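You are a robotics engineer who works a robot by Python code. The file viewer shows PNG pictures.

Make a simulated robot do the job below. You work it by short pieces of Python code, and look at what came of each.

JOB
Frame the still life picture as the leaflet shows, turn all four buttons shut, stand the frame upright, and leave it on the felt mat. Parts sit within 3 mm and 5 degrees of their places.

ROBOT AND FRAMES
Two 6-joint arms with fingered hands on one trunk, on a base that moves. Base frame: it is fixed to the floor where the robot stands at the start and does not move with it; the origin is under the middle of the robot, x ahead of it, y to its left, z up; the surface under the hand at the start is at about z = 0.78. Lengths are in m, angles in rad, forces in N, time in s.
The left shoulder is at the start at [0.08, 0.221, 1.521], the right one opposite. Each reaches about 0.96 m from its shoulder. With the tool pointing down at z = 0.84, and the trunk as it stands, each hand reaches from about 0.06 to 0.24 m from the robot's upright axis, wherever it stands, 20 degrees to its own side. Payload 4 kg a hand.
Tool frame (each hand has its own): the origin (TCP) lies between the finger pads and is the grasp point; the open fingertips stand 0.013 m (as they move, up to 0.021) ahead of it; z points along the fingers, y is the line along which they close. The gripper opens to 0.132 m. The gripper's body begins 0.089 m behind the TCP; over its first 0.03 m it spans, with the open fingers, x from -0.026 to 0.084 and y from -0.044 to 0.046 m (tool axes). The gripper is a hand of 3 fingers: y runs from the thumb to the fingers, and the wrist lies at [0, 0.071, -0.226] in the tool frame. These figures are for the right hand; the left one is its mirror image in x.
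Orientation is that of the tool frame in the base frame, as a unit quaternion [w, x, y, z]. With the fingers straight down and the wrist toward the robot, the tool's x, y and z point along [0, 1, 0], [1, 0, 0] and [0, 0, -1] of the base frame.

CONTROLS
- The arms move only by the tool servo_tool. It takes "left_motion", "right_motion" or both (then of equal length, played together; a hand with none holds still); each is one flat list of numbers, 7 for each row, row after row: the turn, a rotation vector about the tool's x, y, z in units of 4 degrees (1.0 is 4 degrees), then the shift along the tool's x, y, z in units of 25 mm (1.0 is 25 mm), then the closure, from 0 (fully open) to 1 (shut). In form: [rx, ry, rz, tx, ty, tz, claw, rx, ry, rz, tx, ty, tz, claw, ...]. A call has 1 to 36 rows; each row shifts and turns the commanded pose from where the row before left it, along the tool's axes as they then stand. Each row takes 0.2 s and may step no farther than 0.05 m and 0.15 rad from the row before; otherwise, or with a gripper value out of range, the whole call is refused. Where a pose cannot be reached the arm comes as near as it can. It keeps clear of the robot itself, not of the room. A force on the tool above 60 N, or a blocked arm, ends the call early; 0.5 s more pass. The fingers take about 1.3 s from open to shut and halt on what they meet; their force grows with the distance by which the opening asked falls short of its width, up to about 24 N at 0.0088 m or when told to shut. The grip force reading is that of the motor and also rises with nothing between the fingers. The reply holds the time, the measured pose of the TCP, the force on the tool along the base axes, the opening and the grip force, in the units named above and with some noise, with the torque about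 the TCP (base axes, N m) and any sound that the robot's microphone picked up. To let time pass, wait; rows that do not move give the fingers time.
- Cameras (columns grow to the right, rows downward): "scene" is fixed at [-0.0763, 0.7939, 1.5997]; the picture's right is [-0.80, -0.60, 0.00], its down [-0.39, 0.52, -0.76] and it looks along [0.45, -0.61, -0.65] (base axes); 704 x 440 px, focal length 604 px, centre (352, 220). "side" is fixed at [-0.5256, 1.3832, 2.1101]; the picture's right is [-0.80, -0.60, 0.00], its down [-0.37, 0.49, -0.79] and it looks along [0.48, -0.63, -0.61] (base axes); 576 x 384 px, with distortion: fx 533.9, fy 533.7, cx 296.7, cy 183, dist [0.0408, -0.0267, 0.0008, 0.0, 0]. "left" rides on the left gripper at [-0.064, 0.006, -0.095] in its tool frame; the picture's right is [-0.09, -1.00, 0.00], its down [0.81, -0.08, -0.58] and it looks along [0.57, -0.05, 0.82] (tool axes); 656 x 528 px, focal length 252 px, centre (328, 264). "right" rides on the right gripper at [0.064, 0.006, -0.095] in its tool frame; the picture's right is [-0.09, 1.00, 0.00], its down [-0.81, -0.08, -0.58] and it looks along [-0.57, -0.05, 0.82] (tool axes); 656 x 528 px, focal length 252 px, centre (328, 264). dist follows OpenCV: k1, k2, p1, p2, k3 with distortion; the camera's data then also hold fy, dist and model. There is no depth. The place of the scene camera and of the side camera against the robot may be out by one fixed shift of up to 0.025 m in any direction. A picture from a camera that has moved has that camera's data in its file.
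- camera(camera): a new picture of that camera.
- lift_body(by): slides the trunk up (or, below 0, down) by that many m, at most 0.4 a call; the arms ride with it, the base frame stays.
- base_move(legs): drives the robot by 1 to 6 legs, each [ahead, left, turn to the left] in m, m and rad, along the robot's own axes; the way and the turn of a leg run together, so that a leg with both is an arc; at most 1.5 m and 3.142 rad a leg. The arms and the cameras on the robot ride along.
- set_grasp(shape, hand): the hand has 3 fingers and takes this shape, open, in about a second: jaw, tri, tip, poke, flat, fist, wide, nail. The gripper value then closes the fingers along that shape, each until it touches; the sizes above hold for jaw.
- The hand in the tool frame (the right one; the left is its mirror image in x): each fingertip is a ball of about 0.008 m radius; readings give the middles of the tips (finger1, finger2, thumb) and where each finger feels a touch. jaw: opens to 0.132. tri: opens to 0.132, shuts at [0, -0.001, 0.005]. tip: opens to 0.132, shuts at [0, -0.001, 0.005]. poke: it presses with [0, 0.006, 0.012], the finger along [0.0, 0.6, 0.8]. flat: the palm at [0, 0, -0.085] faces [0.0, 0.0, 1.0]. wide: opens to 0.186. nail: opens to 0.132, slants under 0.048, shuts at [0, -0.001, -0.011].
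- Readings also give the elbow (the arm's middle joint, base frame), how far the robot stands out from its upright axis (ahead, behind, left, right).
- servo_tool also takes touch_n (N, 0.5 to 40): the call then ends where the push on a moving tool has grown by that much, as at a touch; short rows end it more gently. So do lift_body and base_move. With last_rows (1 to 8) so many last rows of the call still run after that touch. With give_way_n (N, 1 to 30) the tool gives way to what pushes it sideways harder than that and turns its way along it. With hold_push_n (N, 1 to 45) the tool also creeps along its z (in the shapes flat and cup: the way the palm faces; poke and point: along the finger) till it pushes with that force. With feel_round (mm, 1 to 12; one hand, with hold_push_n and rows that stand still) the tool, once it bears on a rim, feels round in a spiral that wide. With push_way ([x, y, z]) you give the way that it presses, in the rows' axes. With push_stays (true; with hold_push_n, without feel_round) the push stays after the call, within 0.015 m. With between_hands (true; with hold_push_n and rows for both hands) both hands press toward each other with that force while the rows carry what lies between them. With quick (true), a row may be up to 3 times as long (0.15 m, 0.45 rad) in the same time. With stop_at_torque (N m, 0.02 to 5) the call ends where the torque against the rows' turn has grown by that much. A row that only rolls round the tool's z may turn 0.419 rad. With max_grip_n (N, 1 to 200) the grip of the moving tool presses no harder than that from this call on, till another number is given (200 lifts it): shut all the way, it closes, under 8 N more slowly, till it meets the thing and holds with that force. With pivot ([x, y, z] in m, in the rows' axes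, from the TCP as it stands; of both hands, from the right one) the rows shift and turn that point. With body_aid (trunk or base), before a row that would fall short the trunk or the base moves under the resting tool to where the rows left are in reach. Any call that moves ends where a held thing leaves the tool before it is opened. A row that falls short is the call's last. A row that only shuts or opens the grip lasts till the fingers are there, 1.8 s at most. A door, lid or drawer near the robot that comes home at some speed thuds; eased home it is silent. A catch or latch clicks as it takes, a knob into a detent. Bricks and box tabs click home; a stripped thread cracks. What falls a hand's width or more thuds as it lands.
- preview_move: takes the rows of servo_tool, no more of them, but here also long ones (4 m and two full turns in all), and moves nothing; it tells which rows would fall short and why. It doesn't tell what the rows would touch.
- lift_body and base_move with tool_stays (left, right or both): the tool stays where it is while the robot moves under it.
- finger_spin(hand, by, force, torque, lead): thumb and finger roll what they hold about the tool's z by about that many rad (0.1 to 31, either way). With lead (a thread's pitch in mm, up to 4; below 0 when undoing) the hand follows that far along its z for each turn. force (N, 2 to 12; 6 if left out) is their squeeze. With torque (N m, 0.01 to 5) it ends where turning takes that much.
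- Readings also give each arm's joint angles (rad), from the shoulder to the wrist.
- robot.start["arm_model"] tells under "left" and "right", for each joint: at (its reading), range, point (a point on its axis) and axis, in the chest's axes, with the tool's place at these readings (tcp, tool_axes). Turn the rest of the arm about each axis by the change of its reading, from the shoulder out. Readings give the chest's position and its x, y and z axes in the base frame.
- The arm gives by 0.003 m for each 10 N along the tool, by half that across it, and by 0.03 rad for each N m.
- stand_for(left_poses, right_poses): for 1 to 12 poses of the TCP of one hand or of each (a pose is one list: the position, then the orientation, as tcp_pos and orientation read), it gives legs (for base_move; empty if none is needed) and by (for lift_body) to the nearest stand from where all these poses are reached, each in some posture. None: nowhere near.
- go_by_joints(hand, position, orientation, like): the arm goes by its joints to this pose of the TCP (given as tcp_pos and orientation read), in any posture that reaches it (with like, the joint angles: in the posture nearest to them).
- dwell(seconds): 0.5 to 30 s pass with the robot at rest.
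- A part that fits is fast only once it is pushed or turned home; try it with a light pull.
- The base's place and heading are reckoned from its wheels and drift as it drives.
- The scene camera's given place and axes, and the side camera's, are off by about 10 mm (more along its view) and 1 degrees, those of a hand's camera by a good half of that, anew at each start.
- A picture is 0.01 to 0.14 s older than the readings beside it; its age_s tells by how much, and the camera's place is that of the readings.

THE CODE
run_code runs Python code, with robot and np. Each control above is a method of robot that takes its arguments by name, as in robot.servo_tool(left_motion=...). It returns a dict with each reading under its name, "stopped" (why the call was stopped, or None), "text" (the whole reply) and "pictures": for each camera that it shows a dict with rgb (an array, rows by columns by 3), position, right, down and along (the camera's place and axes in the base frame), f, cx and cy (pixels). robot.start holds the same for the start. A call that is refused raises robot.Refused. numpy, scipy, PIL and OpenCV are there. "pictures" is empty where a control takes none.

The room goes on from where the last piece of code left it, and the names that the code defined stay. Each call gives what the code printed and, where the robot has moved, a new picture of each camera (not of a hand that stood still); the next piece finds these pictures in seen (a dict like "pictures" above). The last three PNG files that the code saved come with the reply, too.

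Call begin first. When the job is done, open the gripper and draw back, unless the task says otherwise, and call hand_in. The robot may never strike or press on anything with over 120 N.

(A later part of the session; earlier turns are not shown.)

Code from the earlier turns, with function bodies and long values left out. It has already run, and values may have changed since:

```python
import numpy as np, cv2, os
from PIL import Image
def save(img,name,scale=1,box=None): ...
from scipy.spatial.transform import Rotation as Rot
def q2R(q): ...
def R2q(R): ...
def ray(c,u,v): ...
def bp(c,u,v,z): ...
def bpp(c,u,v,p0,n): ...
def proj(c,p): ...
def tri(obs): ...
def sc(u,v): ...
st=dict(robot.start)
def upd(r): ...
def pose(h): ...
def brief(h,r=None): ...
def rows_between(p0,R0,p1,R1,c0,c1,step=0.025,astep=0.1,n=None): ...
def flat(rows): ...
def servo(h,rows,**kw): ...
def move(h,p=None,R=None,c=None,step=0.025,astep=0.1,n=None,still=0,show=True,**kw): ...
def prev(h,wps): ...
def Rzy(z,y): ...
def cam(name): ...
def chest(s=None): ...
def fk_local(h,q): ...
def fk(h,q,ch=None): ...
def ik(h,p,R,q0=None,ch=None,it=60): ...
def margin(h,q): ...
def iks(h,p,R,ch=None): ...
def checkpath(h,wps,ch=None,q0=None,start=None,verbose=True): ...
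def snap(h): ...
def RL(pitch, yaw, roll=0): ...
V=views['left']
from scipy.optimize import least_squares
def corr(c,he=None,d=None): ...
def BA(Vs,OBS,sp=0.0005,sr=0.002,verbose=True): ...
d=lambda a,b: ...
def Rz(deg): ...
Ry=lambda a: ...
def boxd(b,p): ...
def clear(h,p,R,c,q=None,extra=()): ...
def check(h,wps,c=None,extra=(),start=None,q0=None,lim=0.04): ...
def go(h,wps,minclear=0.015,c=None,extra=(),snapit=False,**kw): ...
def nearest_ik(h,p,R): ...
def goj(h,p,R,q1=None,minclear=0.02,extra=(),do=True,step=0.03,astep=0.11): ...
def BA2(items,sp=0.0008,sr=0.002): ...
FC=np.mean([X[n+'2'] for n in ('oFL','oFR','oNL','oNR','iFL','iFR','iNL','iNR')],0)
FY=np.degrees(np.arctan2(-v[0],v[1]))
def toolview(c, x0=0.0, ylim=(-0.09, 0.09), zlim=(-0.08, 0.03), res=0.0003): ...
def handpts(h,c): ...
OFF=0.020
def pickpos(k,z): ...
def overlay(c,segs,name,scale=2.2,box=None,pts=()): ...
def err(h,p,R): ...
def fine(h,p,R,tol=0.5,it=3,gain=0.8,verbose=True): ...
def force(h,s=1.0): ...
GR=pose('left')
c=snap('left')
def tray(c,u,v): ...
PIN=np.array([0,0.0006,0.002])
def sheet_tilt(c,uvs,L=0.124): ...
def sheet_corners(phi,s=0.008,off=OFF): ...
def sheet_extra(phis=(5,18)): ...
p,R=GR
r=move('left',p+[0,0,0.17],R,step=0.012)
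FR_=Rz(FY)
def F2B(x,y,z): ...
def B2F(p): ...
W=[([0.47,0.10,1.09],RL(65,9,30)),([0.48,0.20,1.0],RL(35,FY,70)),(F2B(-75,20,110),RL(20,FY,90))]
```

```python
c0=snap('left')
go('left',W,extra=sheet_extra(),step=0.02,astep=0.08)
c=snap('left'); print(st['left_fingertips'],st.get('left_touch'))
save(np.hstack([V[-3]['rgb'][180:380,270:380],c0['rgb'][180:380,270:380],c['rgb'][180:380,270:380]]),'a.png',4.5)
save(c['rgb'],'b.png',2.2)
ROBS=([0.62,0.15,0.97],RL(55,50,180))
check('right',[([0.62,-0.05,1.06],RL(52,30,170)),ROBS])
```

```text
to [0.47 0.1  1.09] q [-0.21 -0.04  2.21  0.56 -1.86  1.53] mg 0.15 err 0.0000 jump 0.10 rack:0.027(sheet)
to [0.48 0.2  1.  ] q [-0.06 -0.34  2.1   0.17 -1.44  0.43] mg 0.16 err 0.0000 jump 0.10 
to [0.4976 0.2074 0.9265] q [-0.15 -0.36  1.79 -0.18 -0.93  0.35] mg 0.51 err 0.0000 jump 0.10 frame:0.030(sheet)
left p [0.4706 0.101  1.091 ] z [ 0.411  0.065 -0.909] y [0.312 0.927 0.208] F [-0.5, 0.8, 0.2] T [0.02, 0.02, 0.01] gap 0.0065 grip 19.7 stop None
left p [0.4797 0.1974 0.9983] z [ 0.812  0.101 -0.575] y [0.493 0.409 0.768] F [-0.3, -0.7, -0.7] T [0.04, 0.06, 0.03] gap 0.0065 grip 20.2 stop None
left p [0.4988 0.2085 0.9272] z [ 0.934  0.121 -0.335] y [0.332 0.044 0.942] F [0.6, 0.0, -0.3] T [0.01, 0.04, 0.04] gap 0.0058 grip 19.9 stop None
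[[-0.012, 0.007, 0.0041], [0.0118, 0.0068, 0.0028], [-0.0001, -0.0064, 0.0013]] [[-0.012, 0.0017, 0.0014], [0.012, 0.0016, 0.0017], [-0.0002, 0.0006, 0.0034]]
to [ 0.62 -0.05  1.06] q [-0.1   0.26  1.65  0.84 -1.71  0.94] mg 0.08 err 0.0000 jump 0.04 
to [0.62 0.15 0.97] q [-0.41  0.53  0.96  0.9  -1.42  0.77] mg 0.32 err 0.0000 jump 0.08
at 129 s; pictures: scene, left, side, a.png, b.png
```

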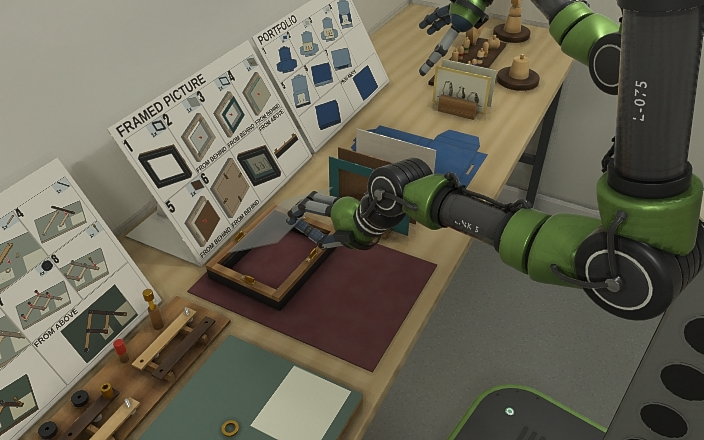

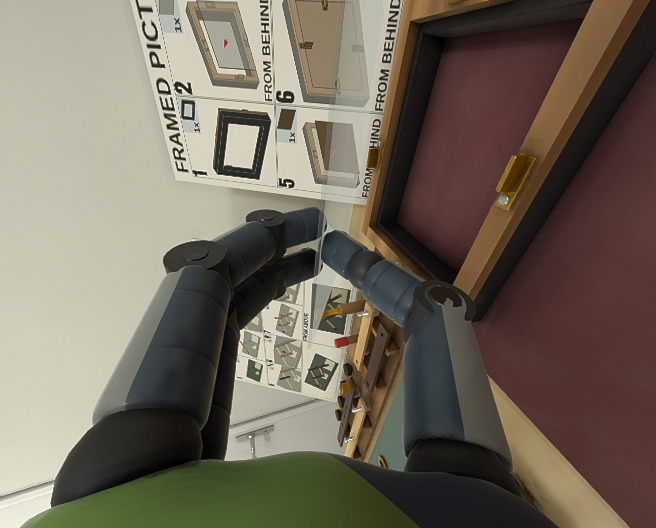

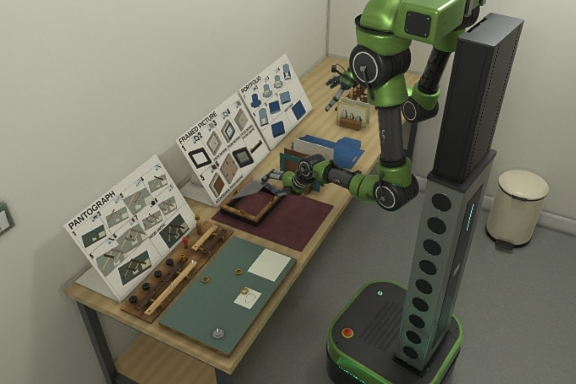

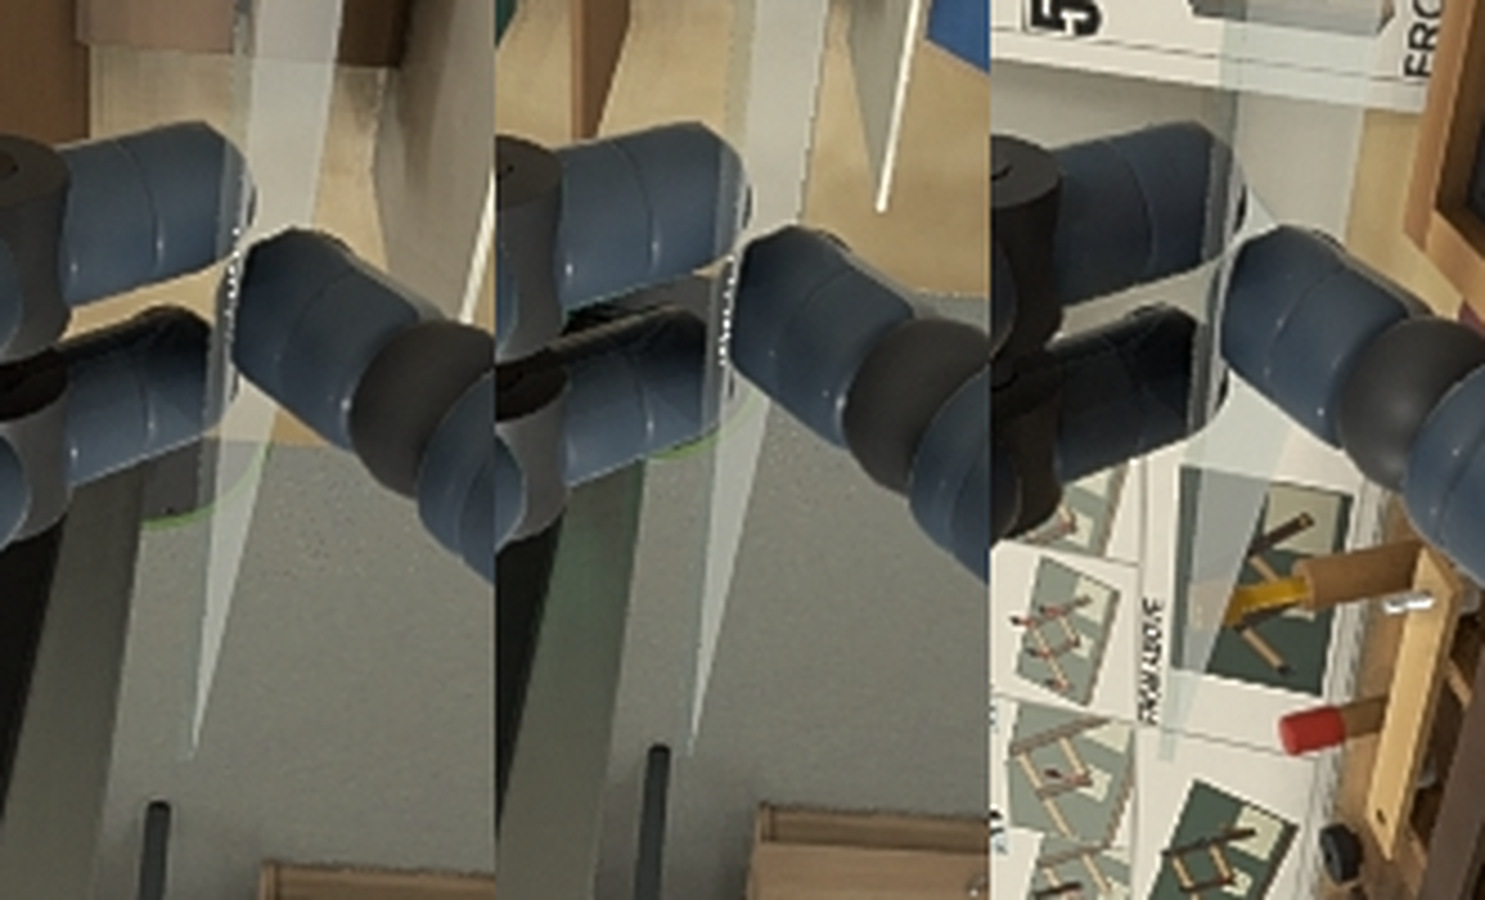

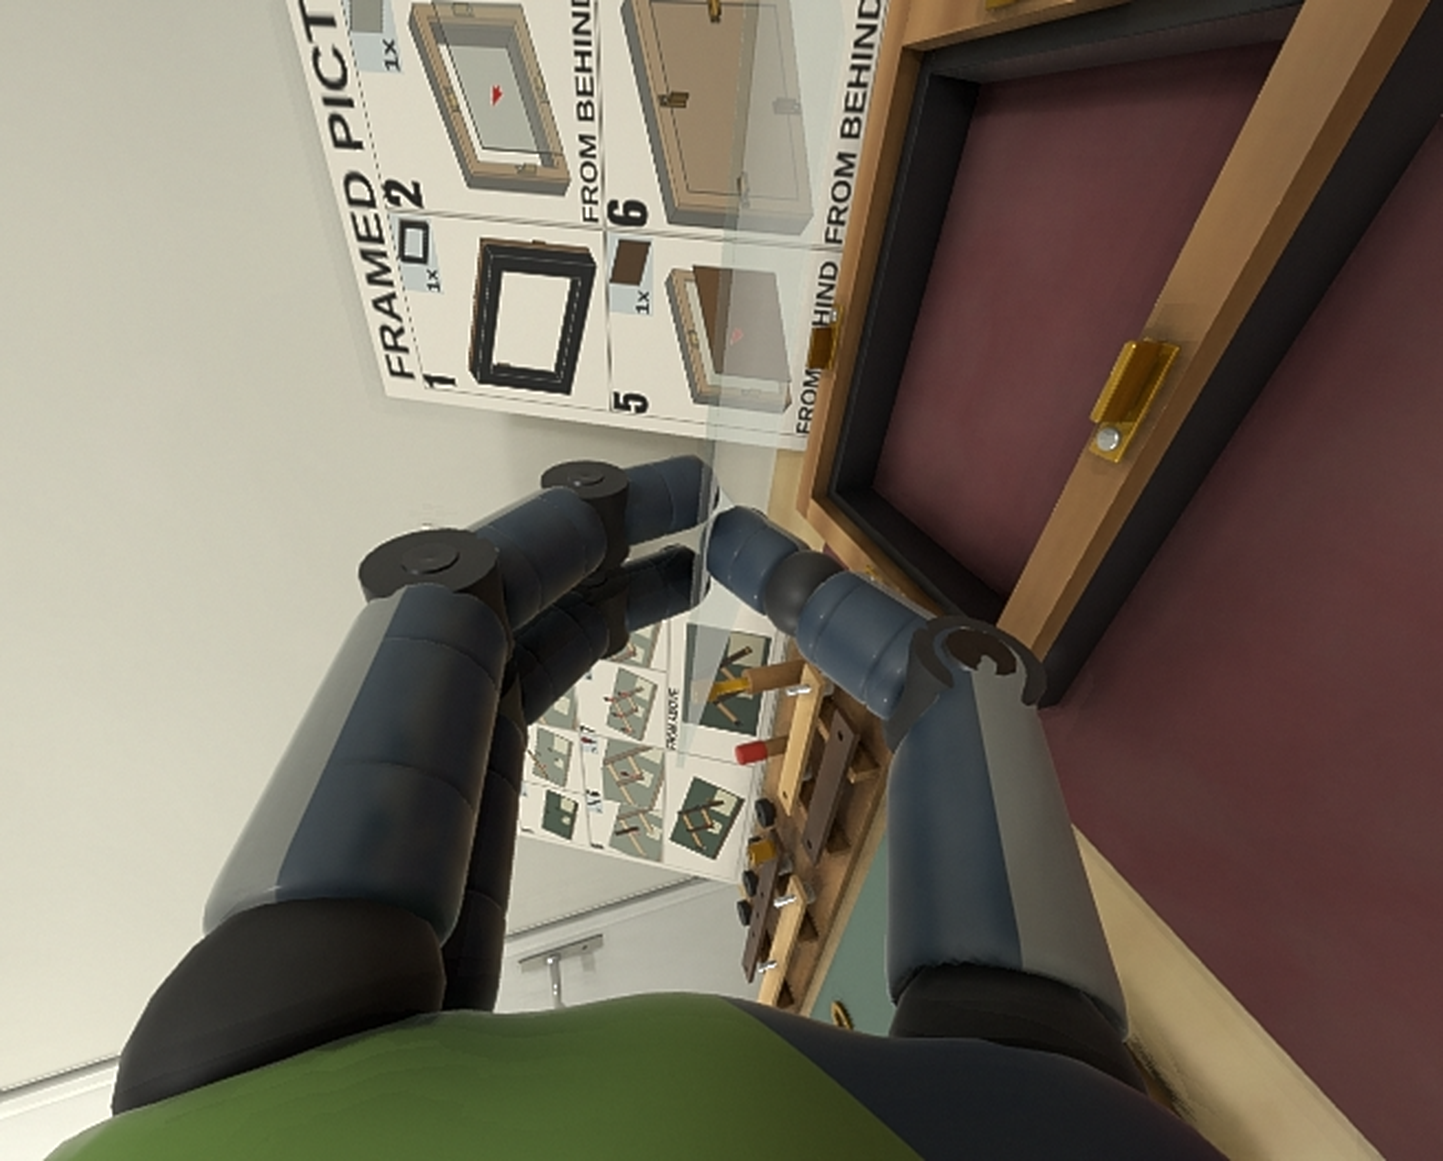

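```python
print(sheet_tilt(c,[(852,0),(780,440)]))
ROBS=([0.625,0.185,0.965],RL(55,42,180))
WRO=[([0.63,-0.05,1.06],RL(52,30,170)),([0.635,0.10,1.01],RL(55,40,180)),ROBS]
print(prev('right',WRO))
go('right',WRO)
upd(robot.dwell(seconds=0.5)); cr=snap('right')
def frame_segs():
    o=[F2B(82.5,105.5,0),F2B(82.5,-105.5,0),F2B(-82.5,-105.5,0),F2B(-82.5,105.5,0)]; i=[F2B(67.5,90.5,0),F2B(67.5,-90.5,0),F2B(-67.5,-90.5,0),F2B(-67.5,90.5,0)]
    return [(o[k],o[(k+1)%4]) for k in range(4)]+[(i[k],i[(k+1)%4]) for k in range(4)]
def held(phi,s=0.008):
    p,R=pose('left'); return {k:p+R@v for k,v in sheet_corners(phi,s).items()}
H=held(15); print({k:B2F(v).round(1) for k,v in H.items()})
u,v=proj(corr(cr),FC)
overlay(cr,[],'a.png',4,(u-180,v-170,u+180,v+150),pts=list(H.values())+[s[0] for s in frame_segs()]); print(int(u-180),int(v-170))
```

```text
[(np.float64(14.22), np.float64(-0.1122)), (np.float64(13.79), np.float64(0.02))]
every row is in reach
right fingertips at the last pose, as now bent (base frame): [[0.683, 0.138, 0.968], [0.669, 0.125, 0.954], [0.576, 0.242, 0.962]]
to [ 0.63 -0.05  1.06] q [-0.1   0.28  1.61  0.84 -1.7   0.93] mg 0.08 err 0.0000 jump 0.04 
to [0.635 0.1   1.01 ] q [-0.35  0.43  1.24  0.86 -1.44  0.98] mg 0.33 err 0.0000 jump 0.05 
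to [0.625 0.185 0.965] q [-0.49  0.55  0.91  0.89 -1.23  0.89] mg 0.60 err 0.0000 jump 0.07 
right p [ 0.6307 -0.0498  1.0599] z [ 0.537  0.306 -0.786] y [ 0.609 -0.785  0.11 ] F [0.2, 0.9, 0.8] T [0.01, 0.02, 0.04] gap 0.1317 grip 0.1 stop None
right p [0.635  0.1013 1.0097] z [ 0.438  0.373 -0.818] y [ 0.645 -0.764 -0.003] F [1.5, -0.5, -0.5] T [0.01, -0.02, 0.02] gap 0.1317 grip 0.0 stop None
right p [0.6241 0.1832 0.9653] z [ 0.422  0.381 -0.822] y [ 0.669 -0.743 -0.001] F [0.3, -0.3, 0.0] T [0.01, -0.01, 0.01] gap 0.1317 grip 0.0 stop None
{'NL': array([-79. ,  90.6, 115.3]), 'NR': array([-79. , -87.4, 115.6]), 'FL': array([29.4, 90.5, 40.1]), 'FR': array([ 29.4, -87.5,  40.4])}
112 125
at 136 s; pictures: scene, right, side, a.png
```

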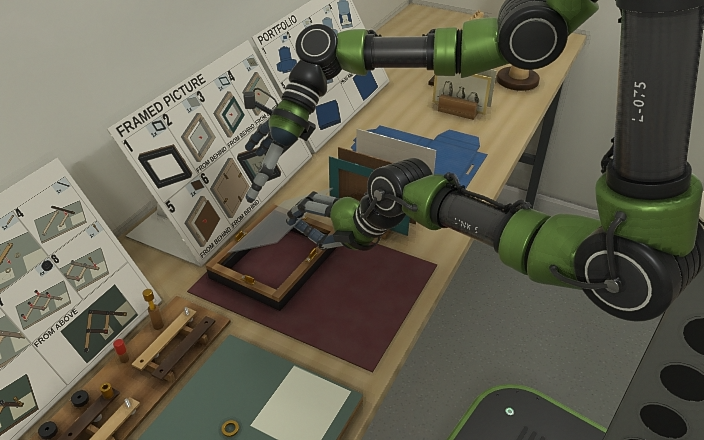

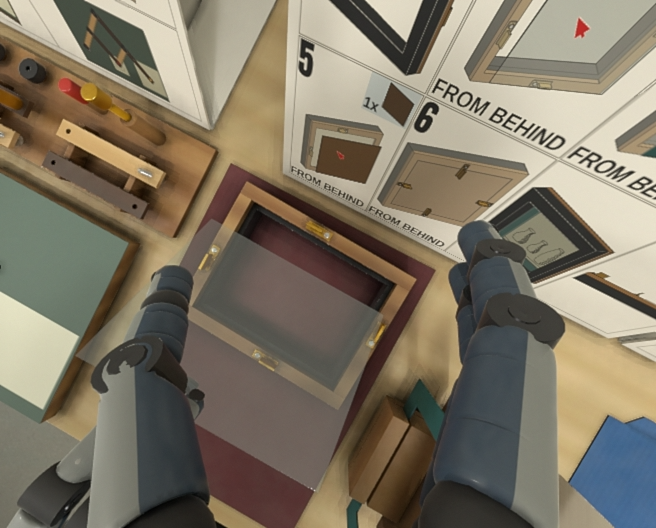

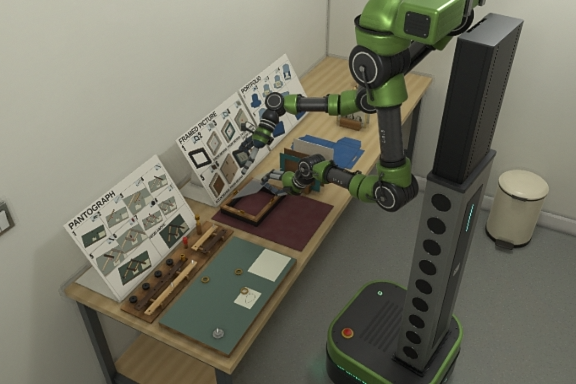

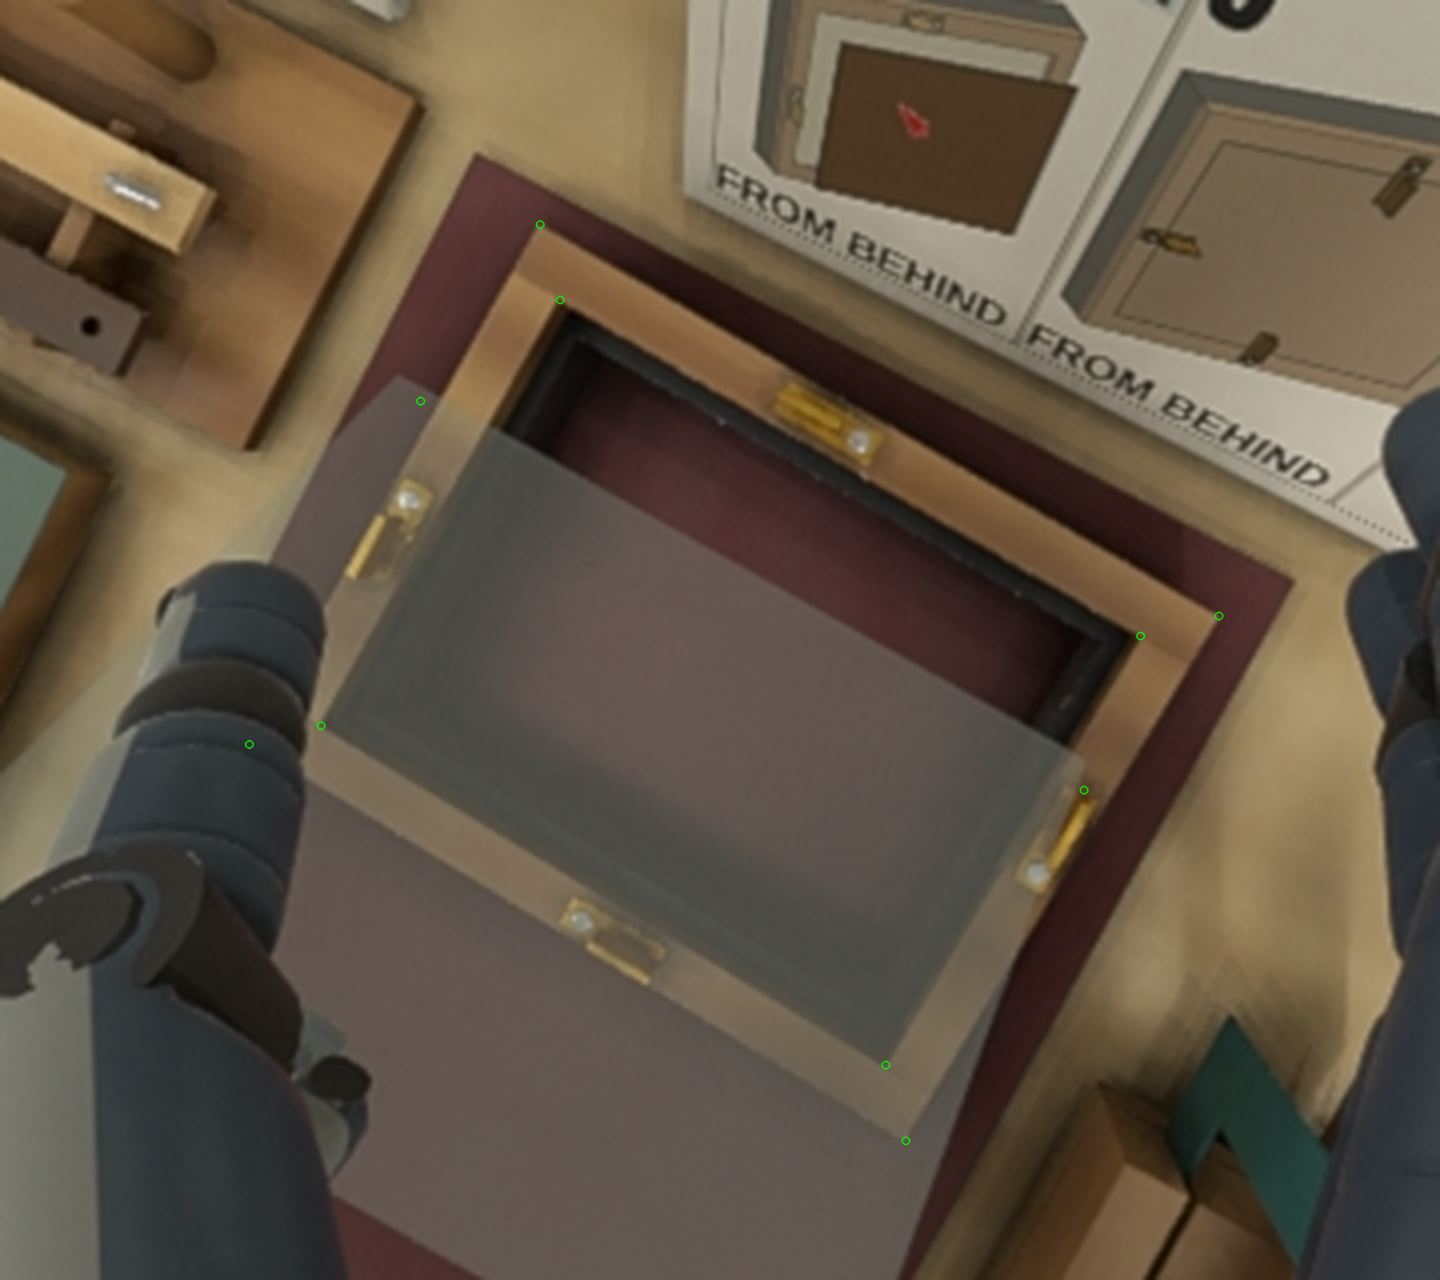

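```python
SC=dict(FL=np.array([66,89,0.]),FR=np.array([66,-89,0.]),NL=np.array([-66,89,0.]),NR=np.array([-66,-89,0.]))
def fit_sheet(cr,obs,H,pin=True,extra=None):
    cc=corr(cr); Hf={k:B2F(v) for k,v in H.items()}
    c0=np.mean(list(Hf.values()),0); ex=Hf['FL']-Hf['NL']; ex/=np.linalg.norm(ex); ey=Hf['FL']-Hf['FR']; ey/=np.linalg.norm(ey); R0=np.column_stack([ex,ey,np.cross(ex,ey)])
    p,R=pose('left'); pinf=B2F(p+R@PIN)
    def pts(x): 
        Rr=R0@Rot.from_rotvec(x[3:]).as_matrix(); return {k:c0+x[:3]+Rr@v for k,v in SC.items()},Rr
    def res(x):
        P_,Rr=pts(x); r=[]
        for k,uv in obs.items(): r+=list((proj(cc,F2B(*P_[k]))-uv)/0.4)
        if pin: r.append(((pinf-c0-x[:3])@Rr[:,2])/1.0); r.append((Rr[:,2]@(FR_.T@R[:,0]))/0.01)
        return np.r_[r,x[:3]/20,x[3:]/0.2]
    s=least_squares(res,np.zeros(6),x_scale=[1,1,1,.01,.01,.01]); P_,Rr=pts(s.x)
    print('res',s.fun[:-6].round(1)); print({k:v.round(1) for k,v in P_.items()})
    print('yaw,pitch,roll',Rot.from_matrix(Rr).as_euler('ZYX',degrees=True).round(2),'pinch in sheet',(Rr.T@(pinf-c0-s.x[:3])).round(1))
    return {k:R.T@(F2B(*v)-p) for k,v in P_.items()}
z4=lambda u,v,o=(112,125): np.array([o[0]+u/4,o[1]+v/4])
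save(np.hstack([cr['rgb'][335:385,55:105],cr['rgb'][465:515,290:340]]),'a.png',10)
T=fit_sheet(cr,dict(FL=z4(400,373),FR=z4(1086,762),NR=np.array([316.5,491.5]),NL=np.array([78,357])),H)
print(T)
```

```text
res [-2.1  0.7  0.3  0.5  1.   0.6  0.4 -1.6  1.1 -2.1]
{'FL': array([33.1, 93.9, 48.9]), 'FR': array([ 35.4, -84. ,  43.5]), 'NL': array([-80.6,  90.4, 116. ]), 'NR': array([-78.2, -87.5, 110.6])}
yaw,pitch,roll [ 1.78 30.53  2.01] pinch in sheet [-58.3  20.    1.1]
{'FL': array([ 0.0724, -0.022 ,  0.1222]), 'FR': array([-0.1055, -0.0265,  0.1263]), 'NL': array([ 0.0688,  0.0028, -0.0074]), 'NR': array([-0.1091, -0.0018, -0.0033])}
at 136 s; pictures: a.png
```

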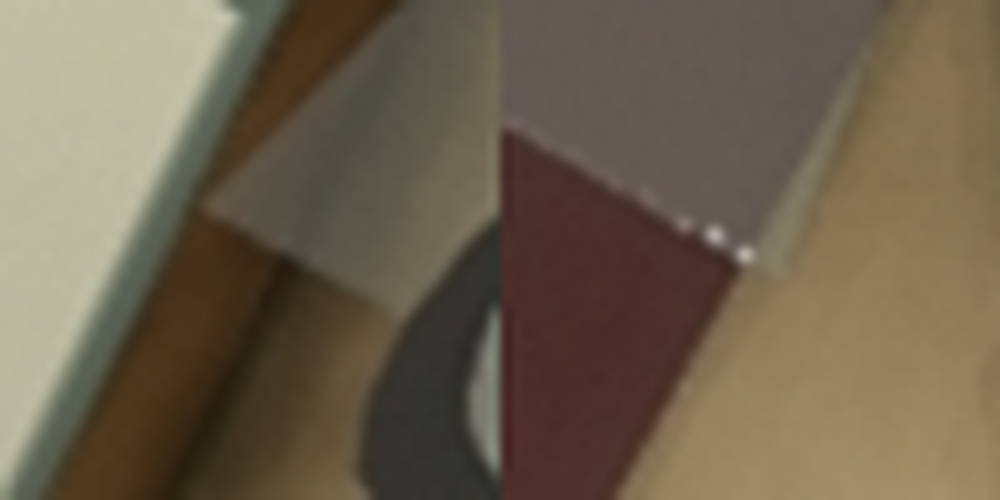

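```python
def fit_sheet(cr,obs,H,cl=None,lines=(),pin=True):
    cc=corr(cr); Hf={k:B2F(v) for k,v in H.items()}
    c0=np.mean(list(Hf.values()),0); ex=Hf['FL']-Hf['NL']; ex/=np.linalg.norm(ex); ey=Hf['FL']-Hf['FR']; ey/=np.linalg.norm(ey); R0=np.column_stack([ex,ey,np.cross(ex,ey)])
    p,R=pose('left'); pinf=B2F(p+R@PIN)
    def pts(x): 
        Rr=R0@Rot.from_rotvec(x[3:]).as_matrix(); return {k:c0+x[:3]+Rr@v for k,v in SC.items()},Rr
    def res(x):
        P_,Rr=pts(x); r=[]
        for k,uv in obs.items(): r+=list((proj(cc,F2B(*P_[k]))-uv)/0.4)
        for a,b,uv in lines:
            o,d=tray(cl,*uv); o=B2F(p+R@o); d=FR_.T@R@d; n=np.cross(d,P_[a]-P_[b]); r.append((o-P_[a])@n/np.linalg.norm(n)/1.0)
        if pin: r.append(((pinf-c0-x[:3])@Rr[:,2])/1.0)
        return np.r_[r,x[:3]/20,x[3:]/0.2]
    s=least_squares(res,np.zeros(6),x_scale=[1,1,1,.01,.01,.01]); P_,Rr=pts(s.x)
    print('res',s.fun[:-6].round(1)); print({k:v.round(1) for k,v in P_.items()})
    print('yaw,pitch,roll',Rot.from_matrix(Rr).as_euler('ZYX',degrees=True).round(2),'pinch in sheet',(Rr.T@(pinf-c0-s.x[:3])).round(1))
    return {k:R.T@(F2B(*v)-p) for k,v in P_.items()}
ob=dict(FL=z4(400,373),FR=z4(1086,762),NR=np.array([318.3,493]),NL=np.array([75,356]))
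T=fit_sheet(cr,ob,H)
T=fit_sheet(cr,ob,H,c,[('FL','FR',(850/2.2,0)),('FL','FR',(778/2.2,440/2.2)),('NL','NR',(682/2.2,766/2.2))])
print(T)
```

```text
res [-1.4  0.1  0.2  1.   0.  -0.2  0.7 -0.4 -1.9]
{'FL': array([33.4, 93.6, 49.2]), 'FR': array([ 35.2, -84.3,  42.6]), 'NL': array([-78.5,  89.9, 119. ]), 'NR': array([-76.8, -88. , 112.5])}
yaw,pitch,roll [ 1.88 31.94  2.49] pinch in sheet [-58.4  20.4  -1.9]
res [-1.3  2.3 -1.2  0.9 -0.5 -0.6  1.7 -0.7 -1.6 -3.6 -3.6 -1.5]
{'FL': array([32.6, 93.9, 47.8]), 'FR': array([ 34.9, -84. ,  42.1]), 'NL': array([-78.9,  90.2, 118.4]), 'NR': array([-76.6, -87.7, 112.7])}
yaw,pitch,roll [ 1.91 32.33  2.19] pinch in sheet [-58.5  20.1  -1.5]
{'FL': array([ 0.0724, -0.0231,  0.1221]), 'FR': array([-0.1055, -0.0281,  0.1263]), 'NL': array([ 0.0686,  0.0056, -0.0066]), 'NR': array([-0.1093,  0.0007, -0.0024])}
at 136 s; pictures: none, as the robot has not moved
```

```python
def tool_for(T,far,theta,yaw=0,roll=0):
    ex=T['FL']+T['FR']-T['NL']-T['NR']; ex/=np.linalg.norm(ex); ey=T['FL']+T['NL']-T['FR']-T['NR']; ey-=ex*(ex@ey); ey/=np.linalg.norm(ey)
    Rs=np.column_stack([ex,ey,np.cross(ex,ey)]); Rw=FR_@Rz(yaw)@Rot.from_euler('x',roll,degrees=True).as_matrix()@Ry(theta)
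    R=Rw@Rs.T; return F2B(*far)-R@(T['FL']+T['FR'])/2, R
def heldT(T):
    p,R=pose('left'); return {k:p+R@v for k,v in T.items()}
def rect(c,z,name=None,xr=(-95,95),yr=(-118,118),s=5.5,marks=(),gamma=0.8,plane=None):
    # picture rectified onto the frame-coordinate plane z (far = up, left = left)
    cc=corr(c); xs=np.arange(xr[1],xr[0],-1/s); ys=np.arange(yr[1],yr[0],-1/s); Y,Xx=np.meshgrid(ys,xs)
    Pw=FC+np.stack([Xx,Y,np.full_like(Y,z)],-1)@FR_.T/1000; d=Pw-cc['position']; zz=d@cc['along']
    u=cc['cx']+cc['f']*(d@cc['right'])/zz-0.5; v=cc['cy']+cc['f']*(d@cc['down'])/zz-0.5
    im=cv2.remap(np.ascontiguousarray(c['rgb']),u.astype(np.float32),v.astype(np.float32),cv2.INTER_CUBIC); im=(255*(im/255.)**gamma).astype(np.uint8)
    o=B2F(cc['position'])
    for m in marks:
        m=B2F(m); m=o+(m-o)*(z-o[2])/(m[2]-o[2]); cv2.circle(im,(int((yr[1]-m[1])*s*16),int((xr[1]-m[0])*s*16)),60,(0,255,0),1,cv2.LINE_AA,4)
    if name: Image.fromarray(im).save(name)
    global unrect
    unrect=lambda a,b: proj(cc,F2B(xr[1]-b/s,yr[1]-a/s,z))
    return im
p,R=tool_for(T,(58,0,8),31); print(p,R[:,2],B2F(p))
check('left',[(p,R)])
move('left',p,R,step=0.008,astep=0.04,still=3,touch_n=3); fine('left',p,R,tol=0.8,it=2)
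cr=snap('right'); c=snap('left'); H=heldT(T); print({k:B2F(v).round(1) for k,v in H.items()})
rect(cr,0,'a.png',xr=(-130,95),yr=(-140,140),s=5,marks=list(H.values())+[s[0] for s in frame_segs()]); overlay(c,[],'b.png',pts=list(H.values()))
```

```text
[0.5208 0.2106 0.8874] [ 0.9438  0.0999 -0.315 ] [-51.5707  20.1523  70.8633]
to [0.5208 0.2106 0.8874] q [-0.11 -0.28  1.59 -0.13 -0.77  0.31] mg 0.81 err 0.0000 jump 0.07 frame:0.035(fing)
left p [0.5216 0.2096 0.8866] z [ 0.942  0.1   -0.32 ] y [0.314 0.071 0.947] F [0.7, -0.6, -0.6] T [0.02, 0.01, -0.02] gap 0.0055 grip 20.1 stop None
  fine [-0.66 -0.35 -1.76] [ 0.16 -0.09 -0.06]
  fine [-0.86  0.55  0.14] [ 0.16 -0.09 -0.06]
{'FL': array([57.4, 89.7,  8.5]), 'FR': array([ 57.2, -88.3,   8.1]), 'NL': array([-55.9,  89.6,  76.3]), 'NR': array([-56.1, -88.4,  75.8])}
at 142 s; pictures: scene, left, side, a.png, b.png
```

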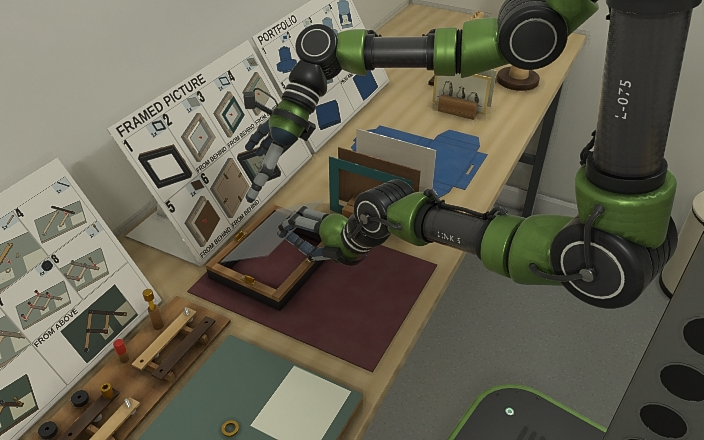

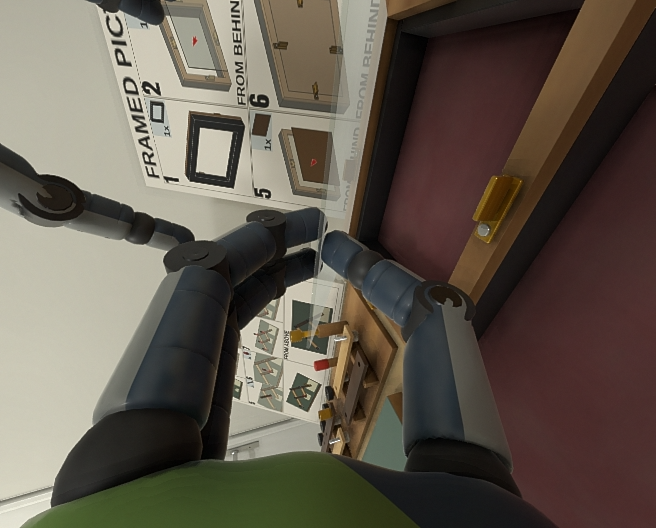

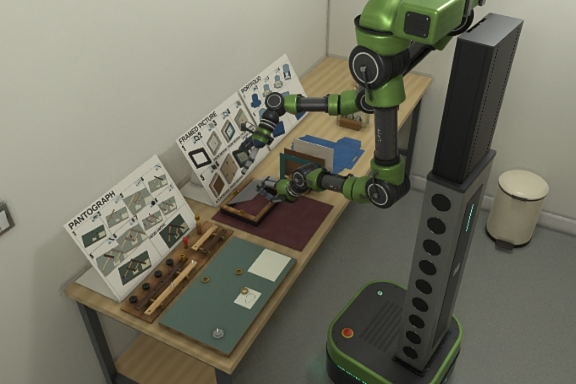

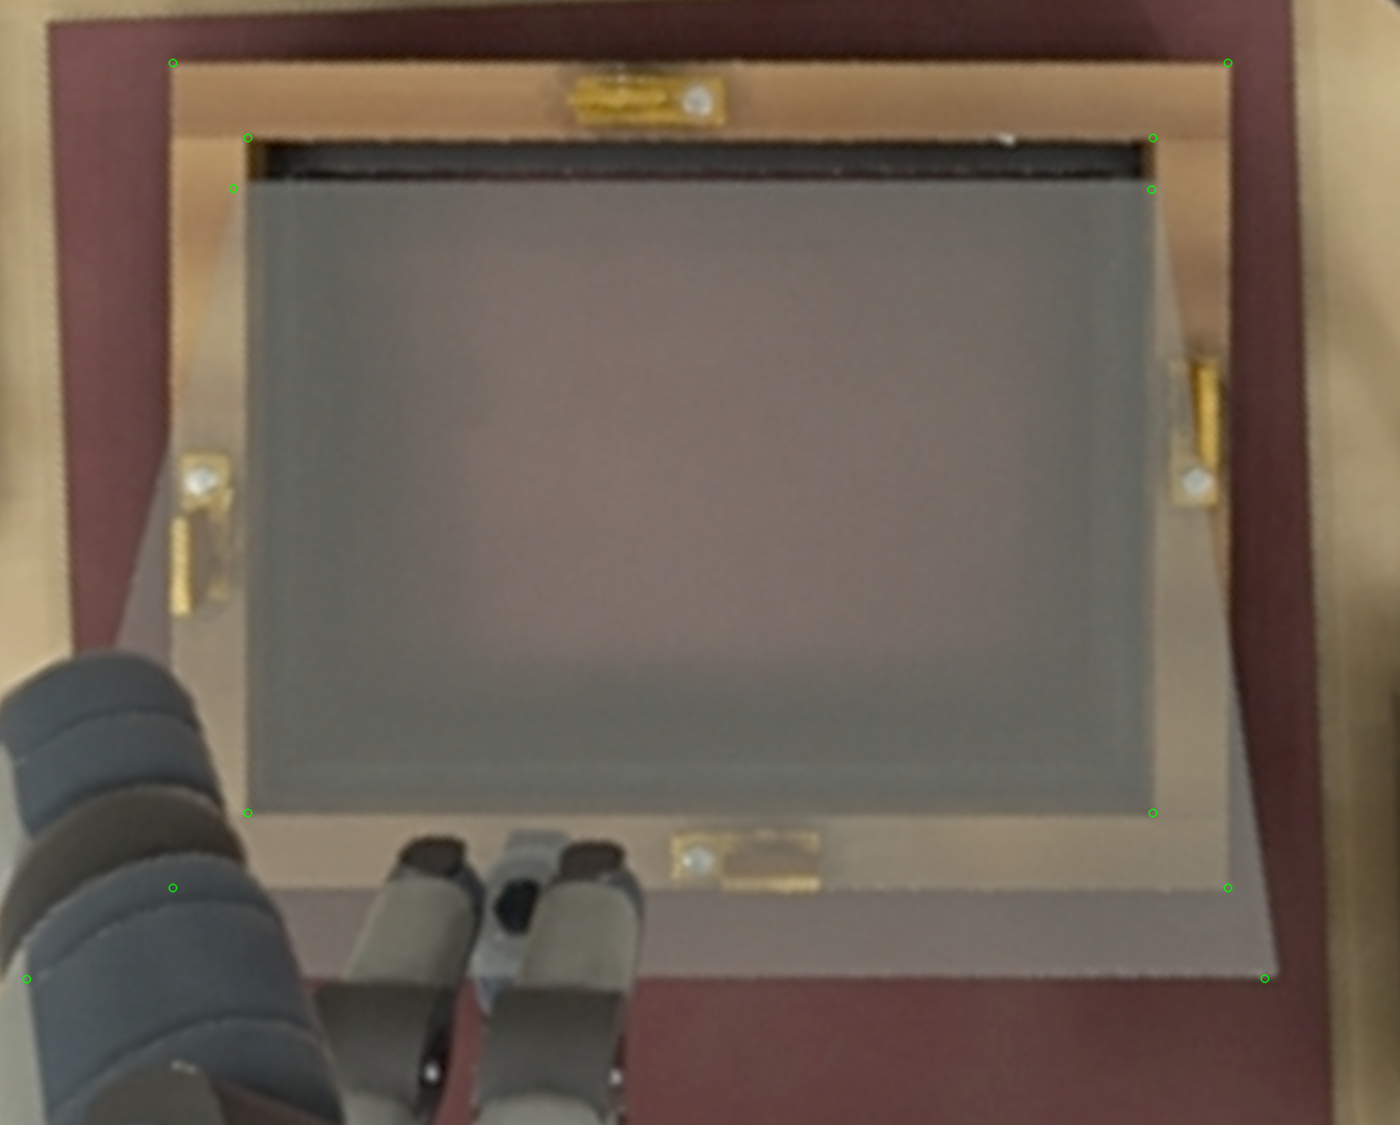

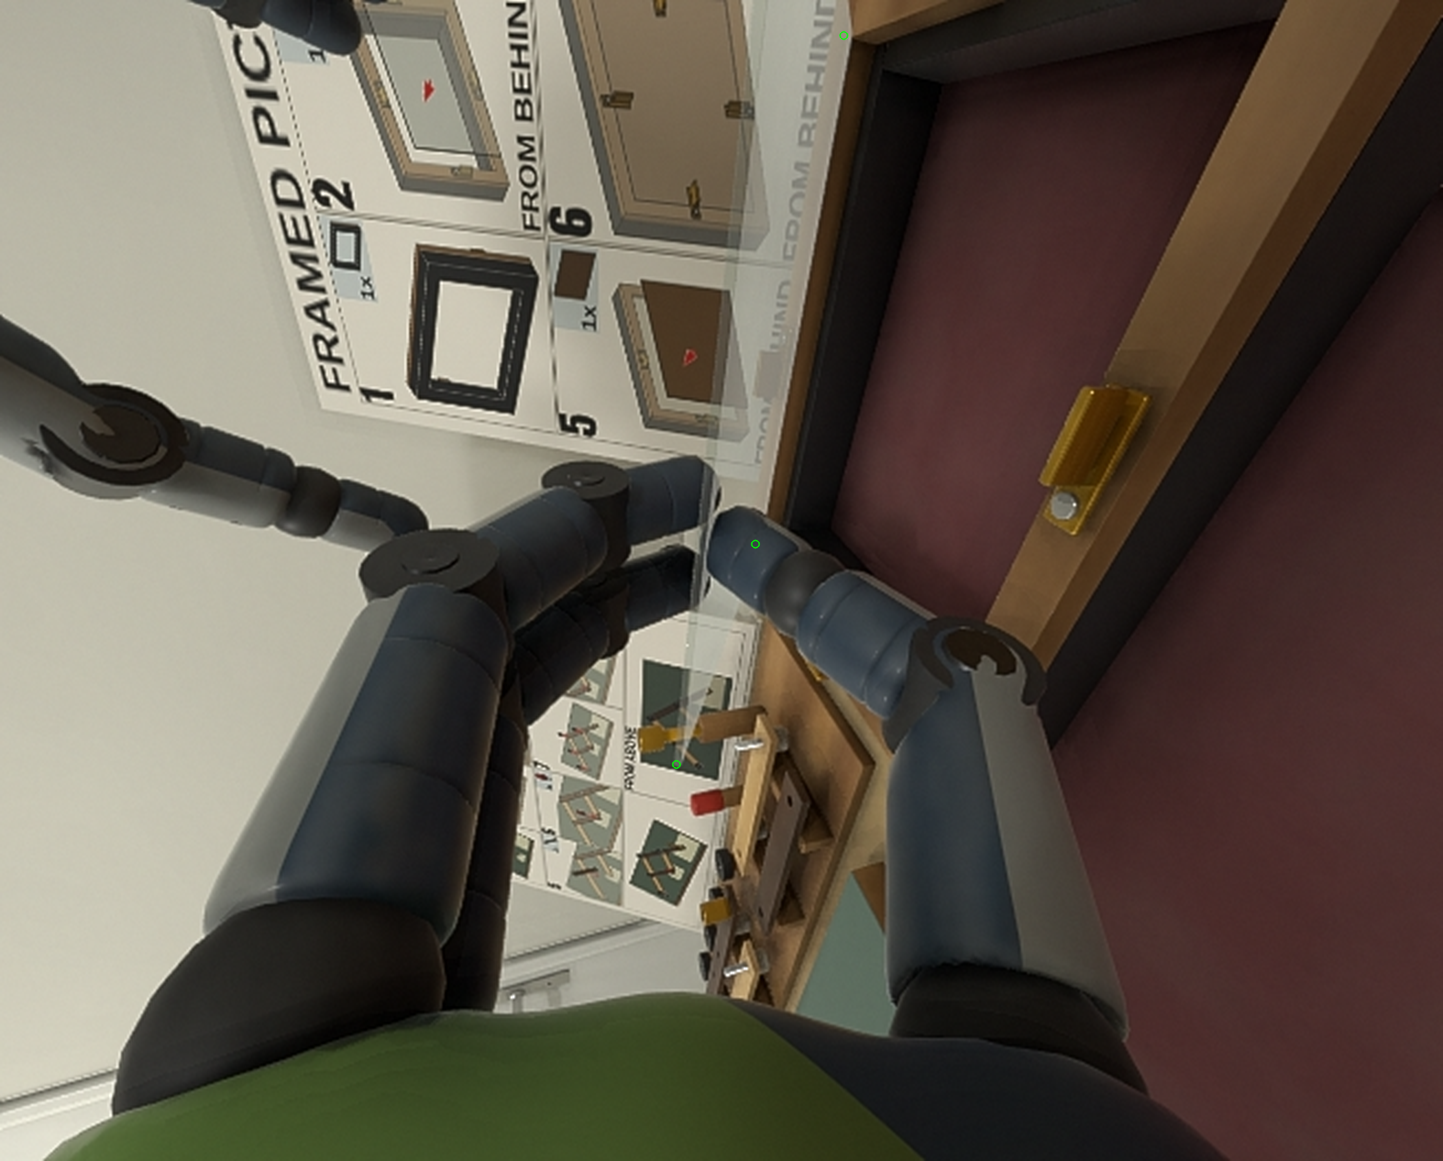

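```python
def shiftF(h,dx,dy,dz,c=None,step=0.003,still=3,**kw):
    p,R=pose(h); return move(h,p+FR_@np.array([dx,dy,dz])/1000,R,c=c,step=step,still=still,show=False,**kw)
def status(T=None,name='a.png',lname='b.png',z=0):
    global cr,c,H
    f=force('left',1.0); print('F(frame)',(FR_.T@f).round(2),'tcp',B2F(pose('left')[0]).round(1),'gap',st['left_finger_gap'],'touch',st.get('left_touch'))
    cr=snap('right'); c=snap('left'); H=heldT(T) if T else {}
    if T: print({k:B2F(v).round(1) for k,v in H.items()})
    rect(cr,z,name,xr=(-115,95),yr=(-130,130),s=5,marks=list(H.values())+[s[0] for s in frame_segs()])
    if lname: overlay(c,[],lname,3,(250,0,656,380),pts=list(H.values()))
r=shiftF('left',1,-0.3,-14,touch_n=2); print(r['stopped'])
status(T)
```

```text
None
F(frame) [ 0.15 -0.05 -0.63] tcp [-50.8  20.2  58.5] gap 0.0061 touch [[-0.0121, 0.0019, 0.0024], [0.0118, 0.0023, 0.0017], [0.0002, 0.0002, 0.0037]]
{'FL': array([58.9, 89.1, -4. ]), 'FR': array([ 58.8, -88.9,  -4.4]), 'NL': array([-54.3,  89. ,  63.8]), 'NR': array([-54.5, -89. ,  63.3])}
at 144 s; pictures: scene, left, side, a.png, b.png
```

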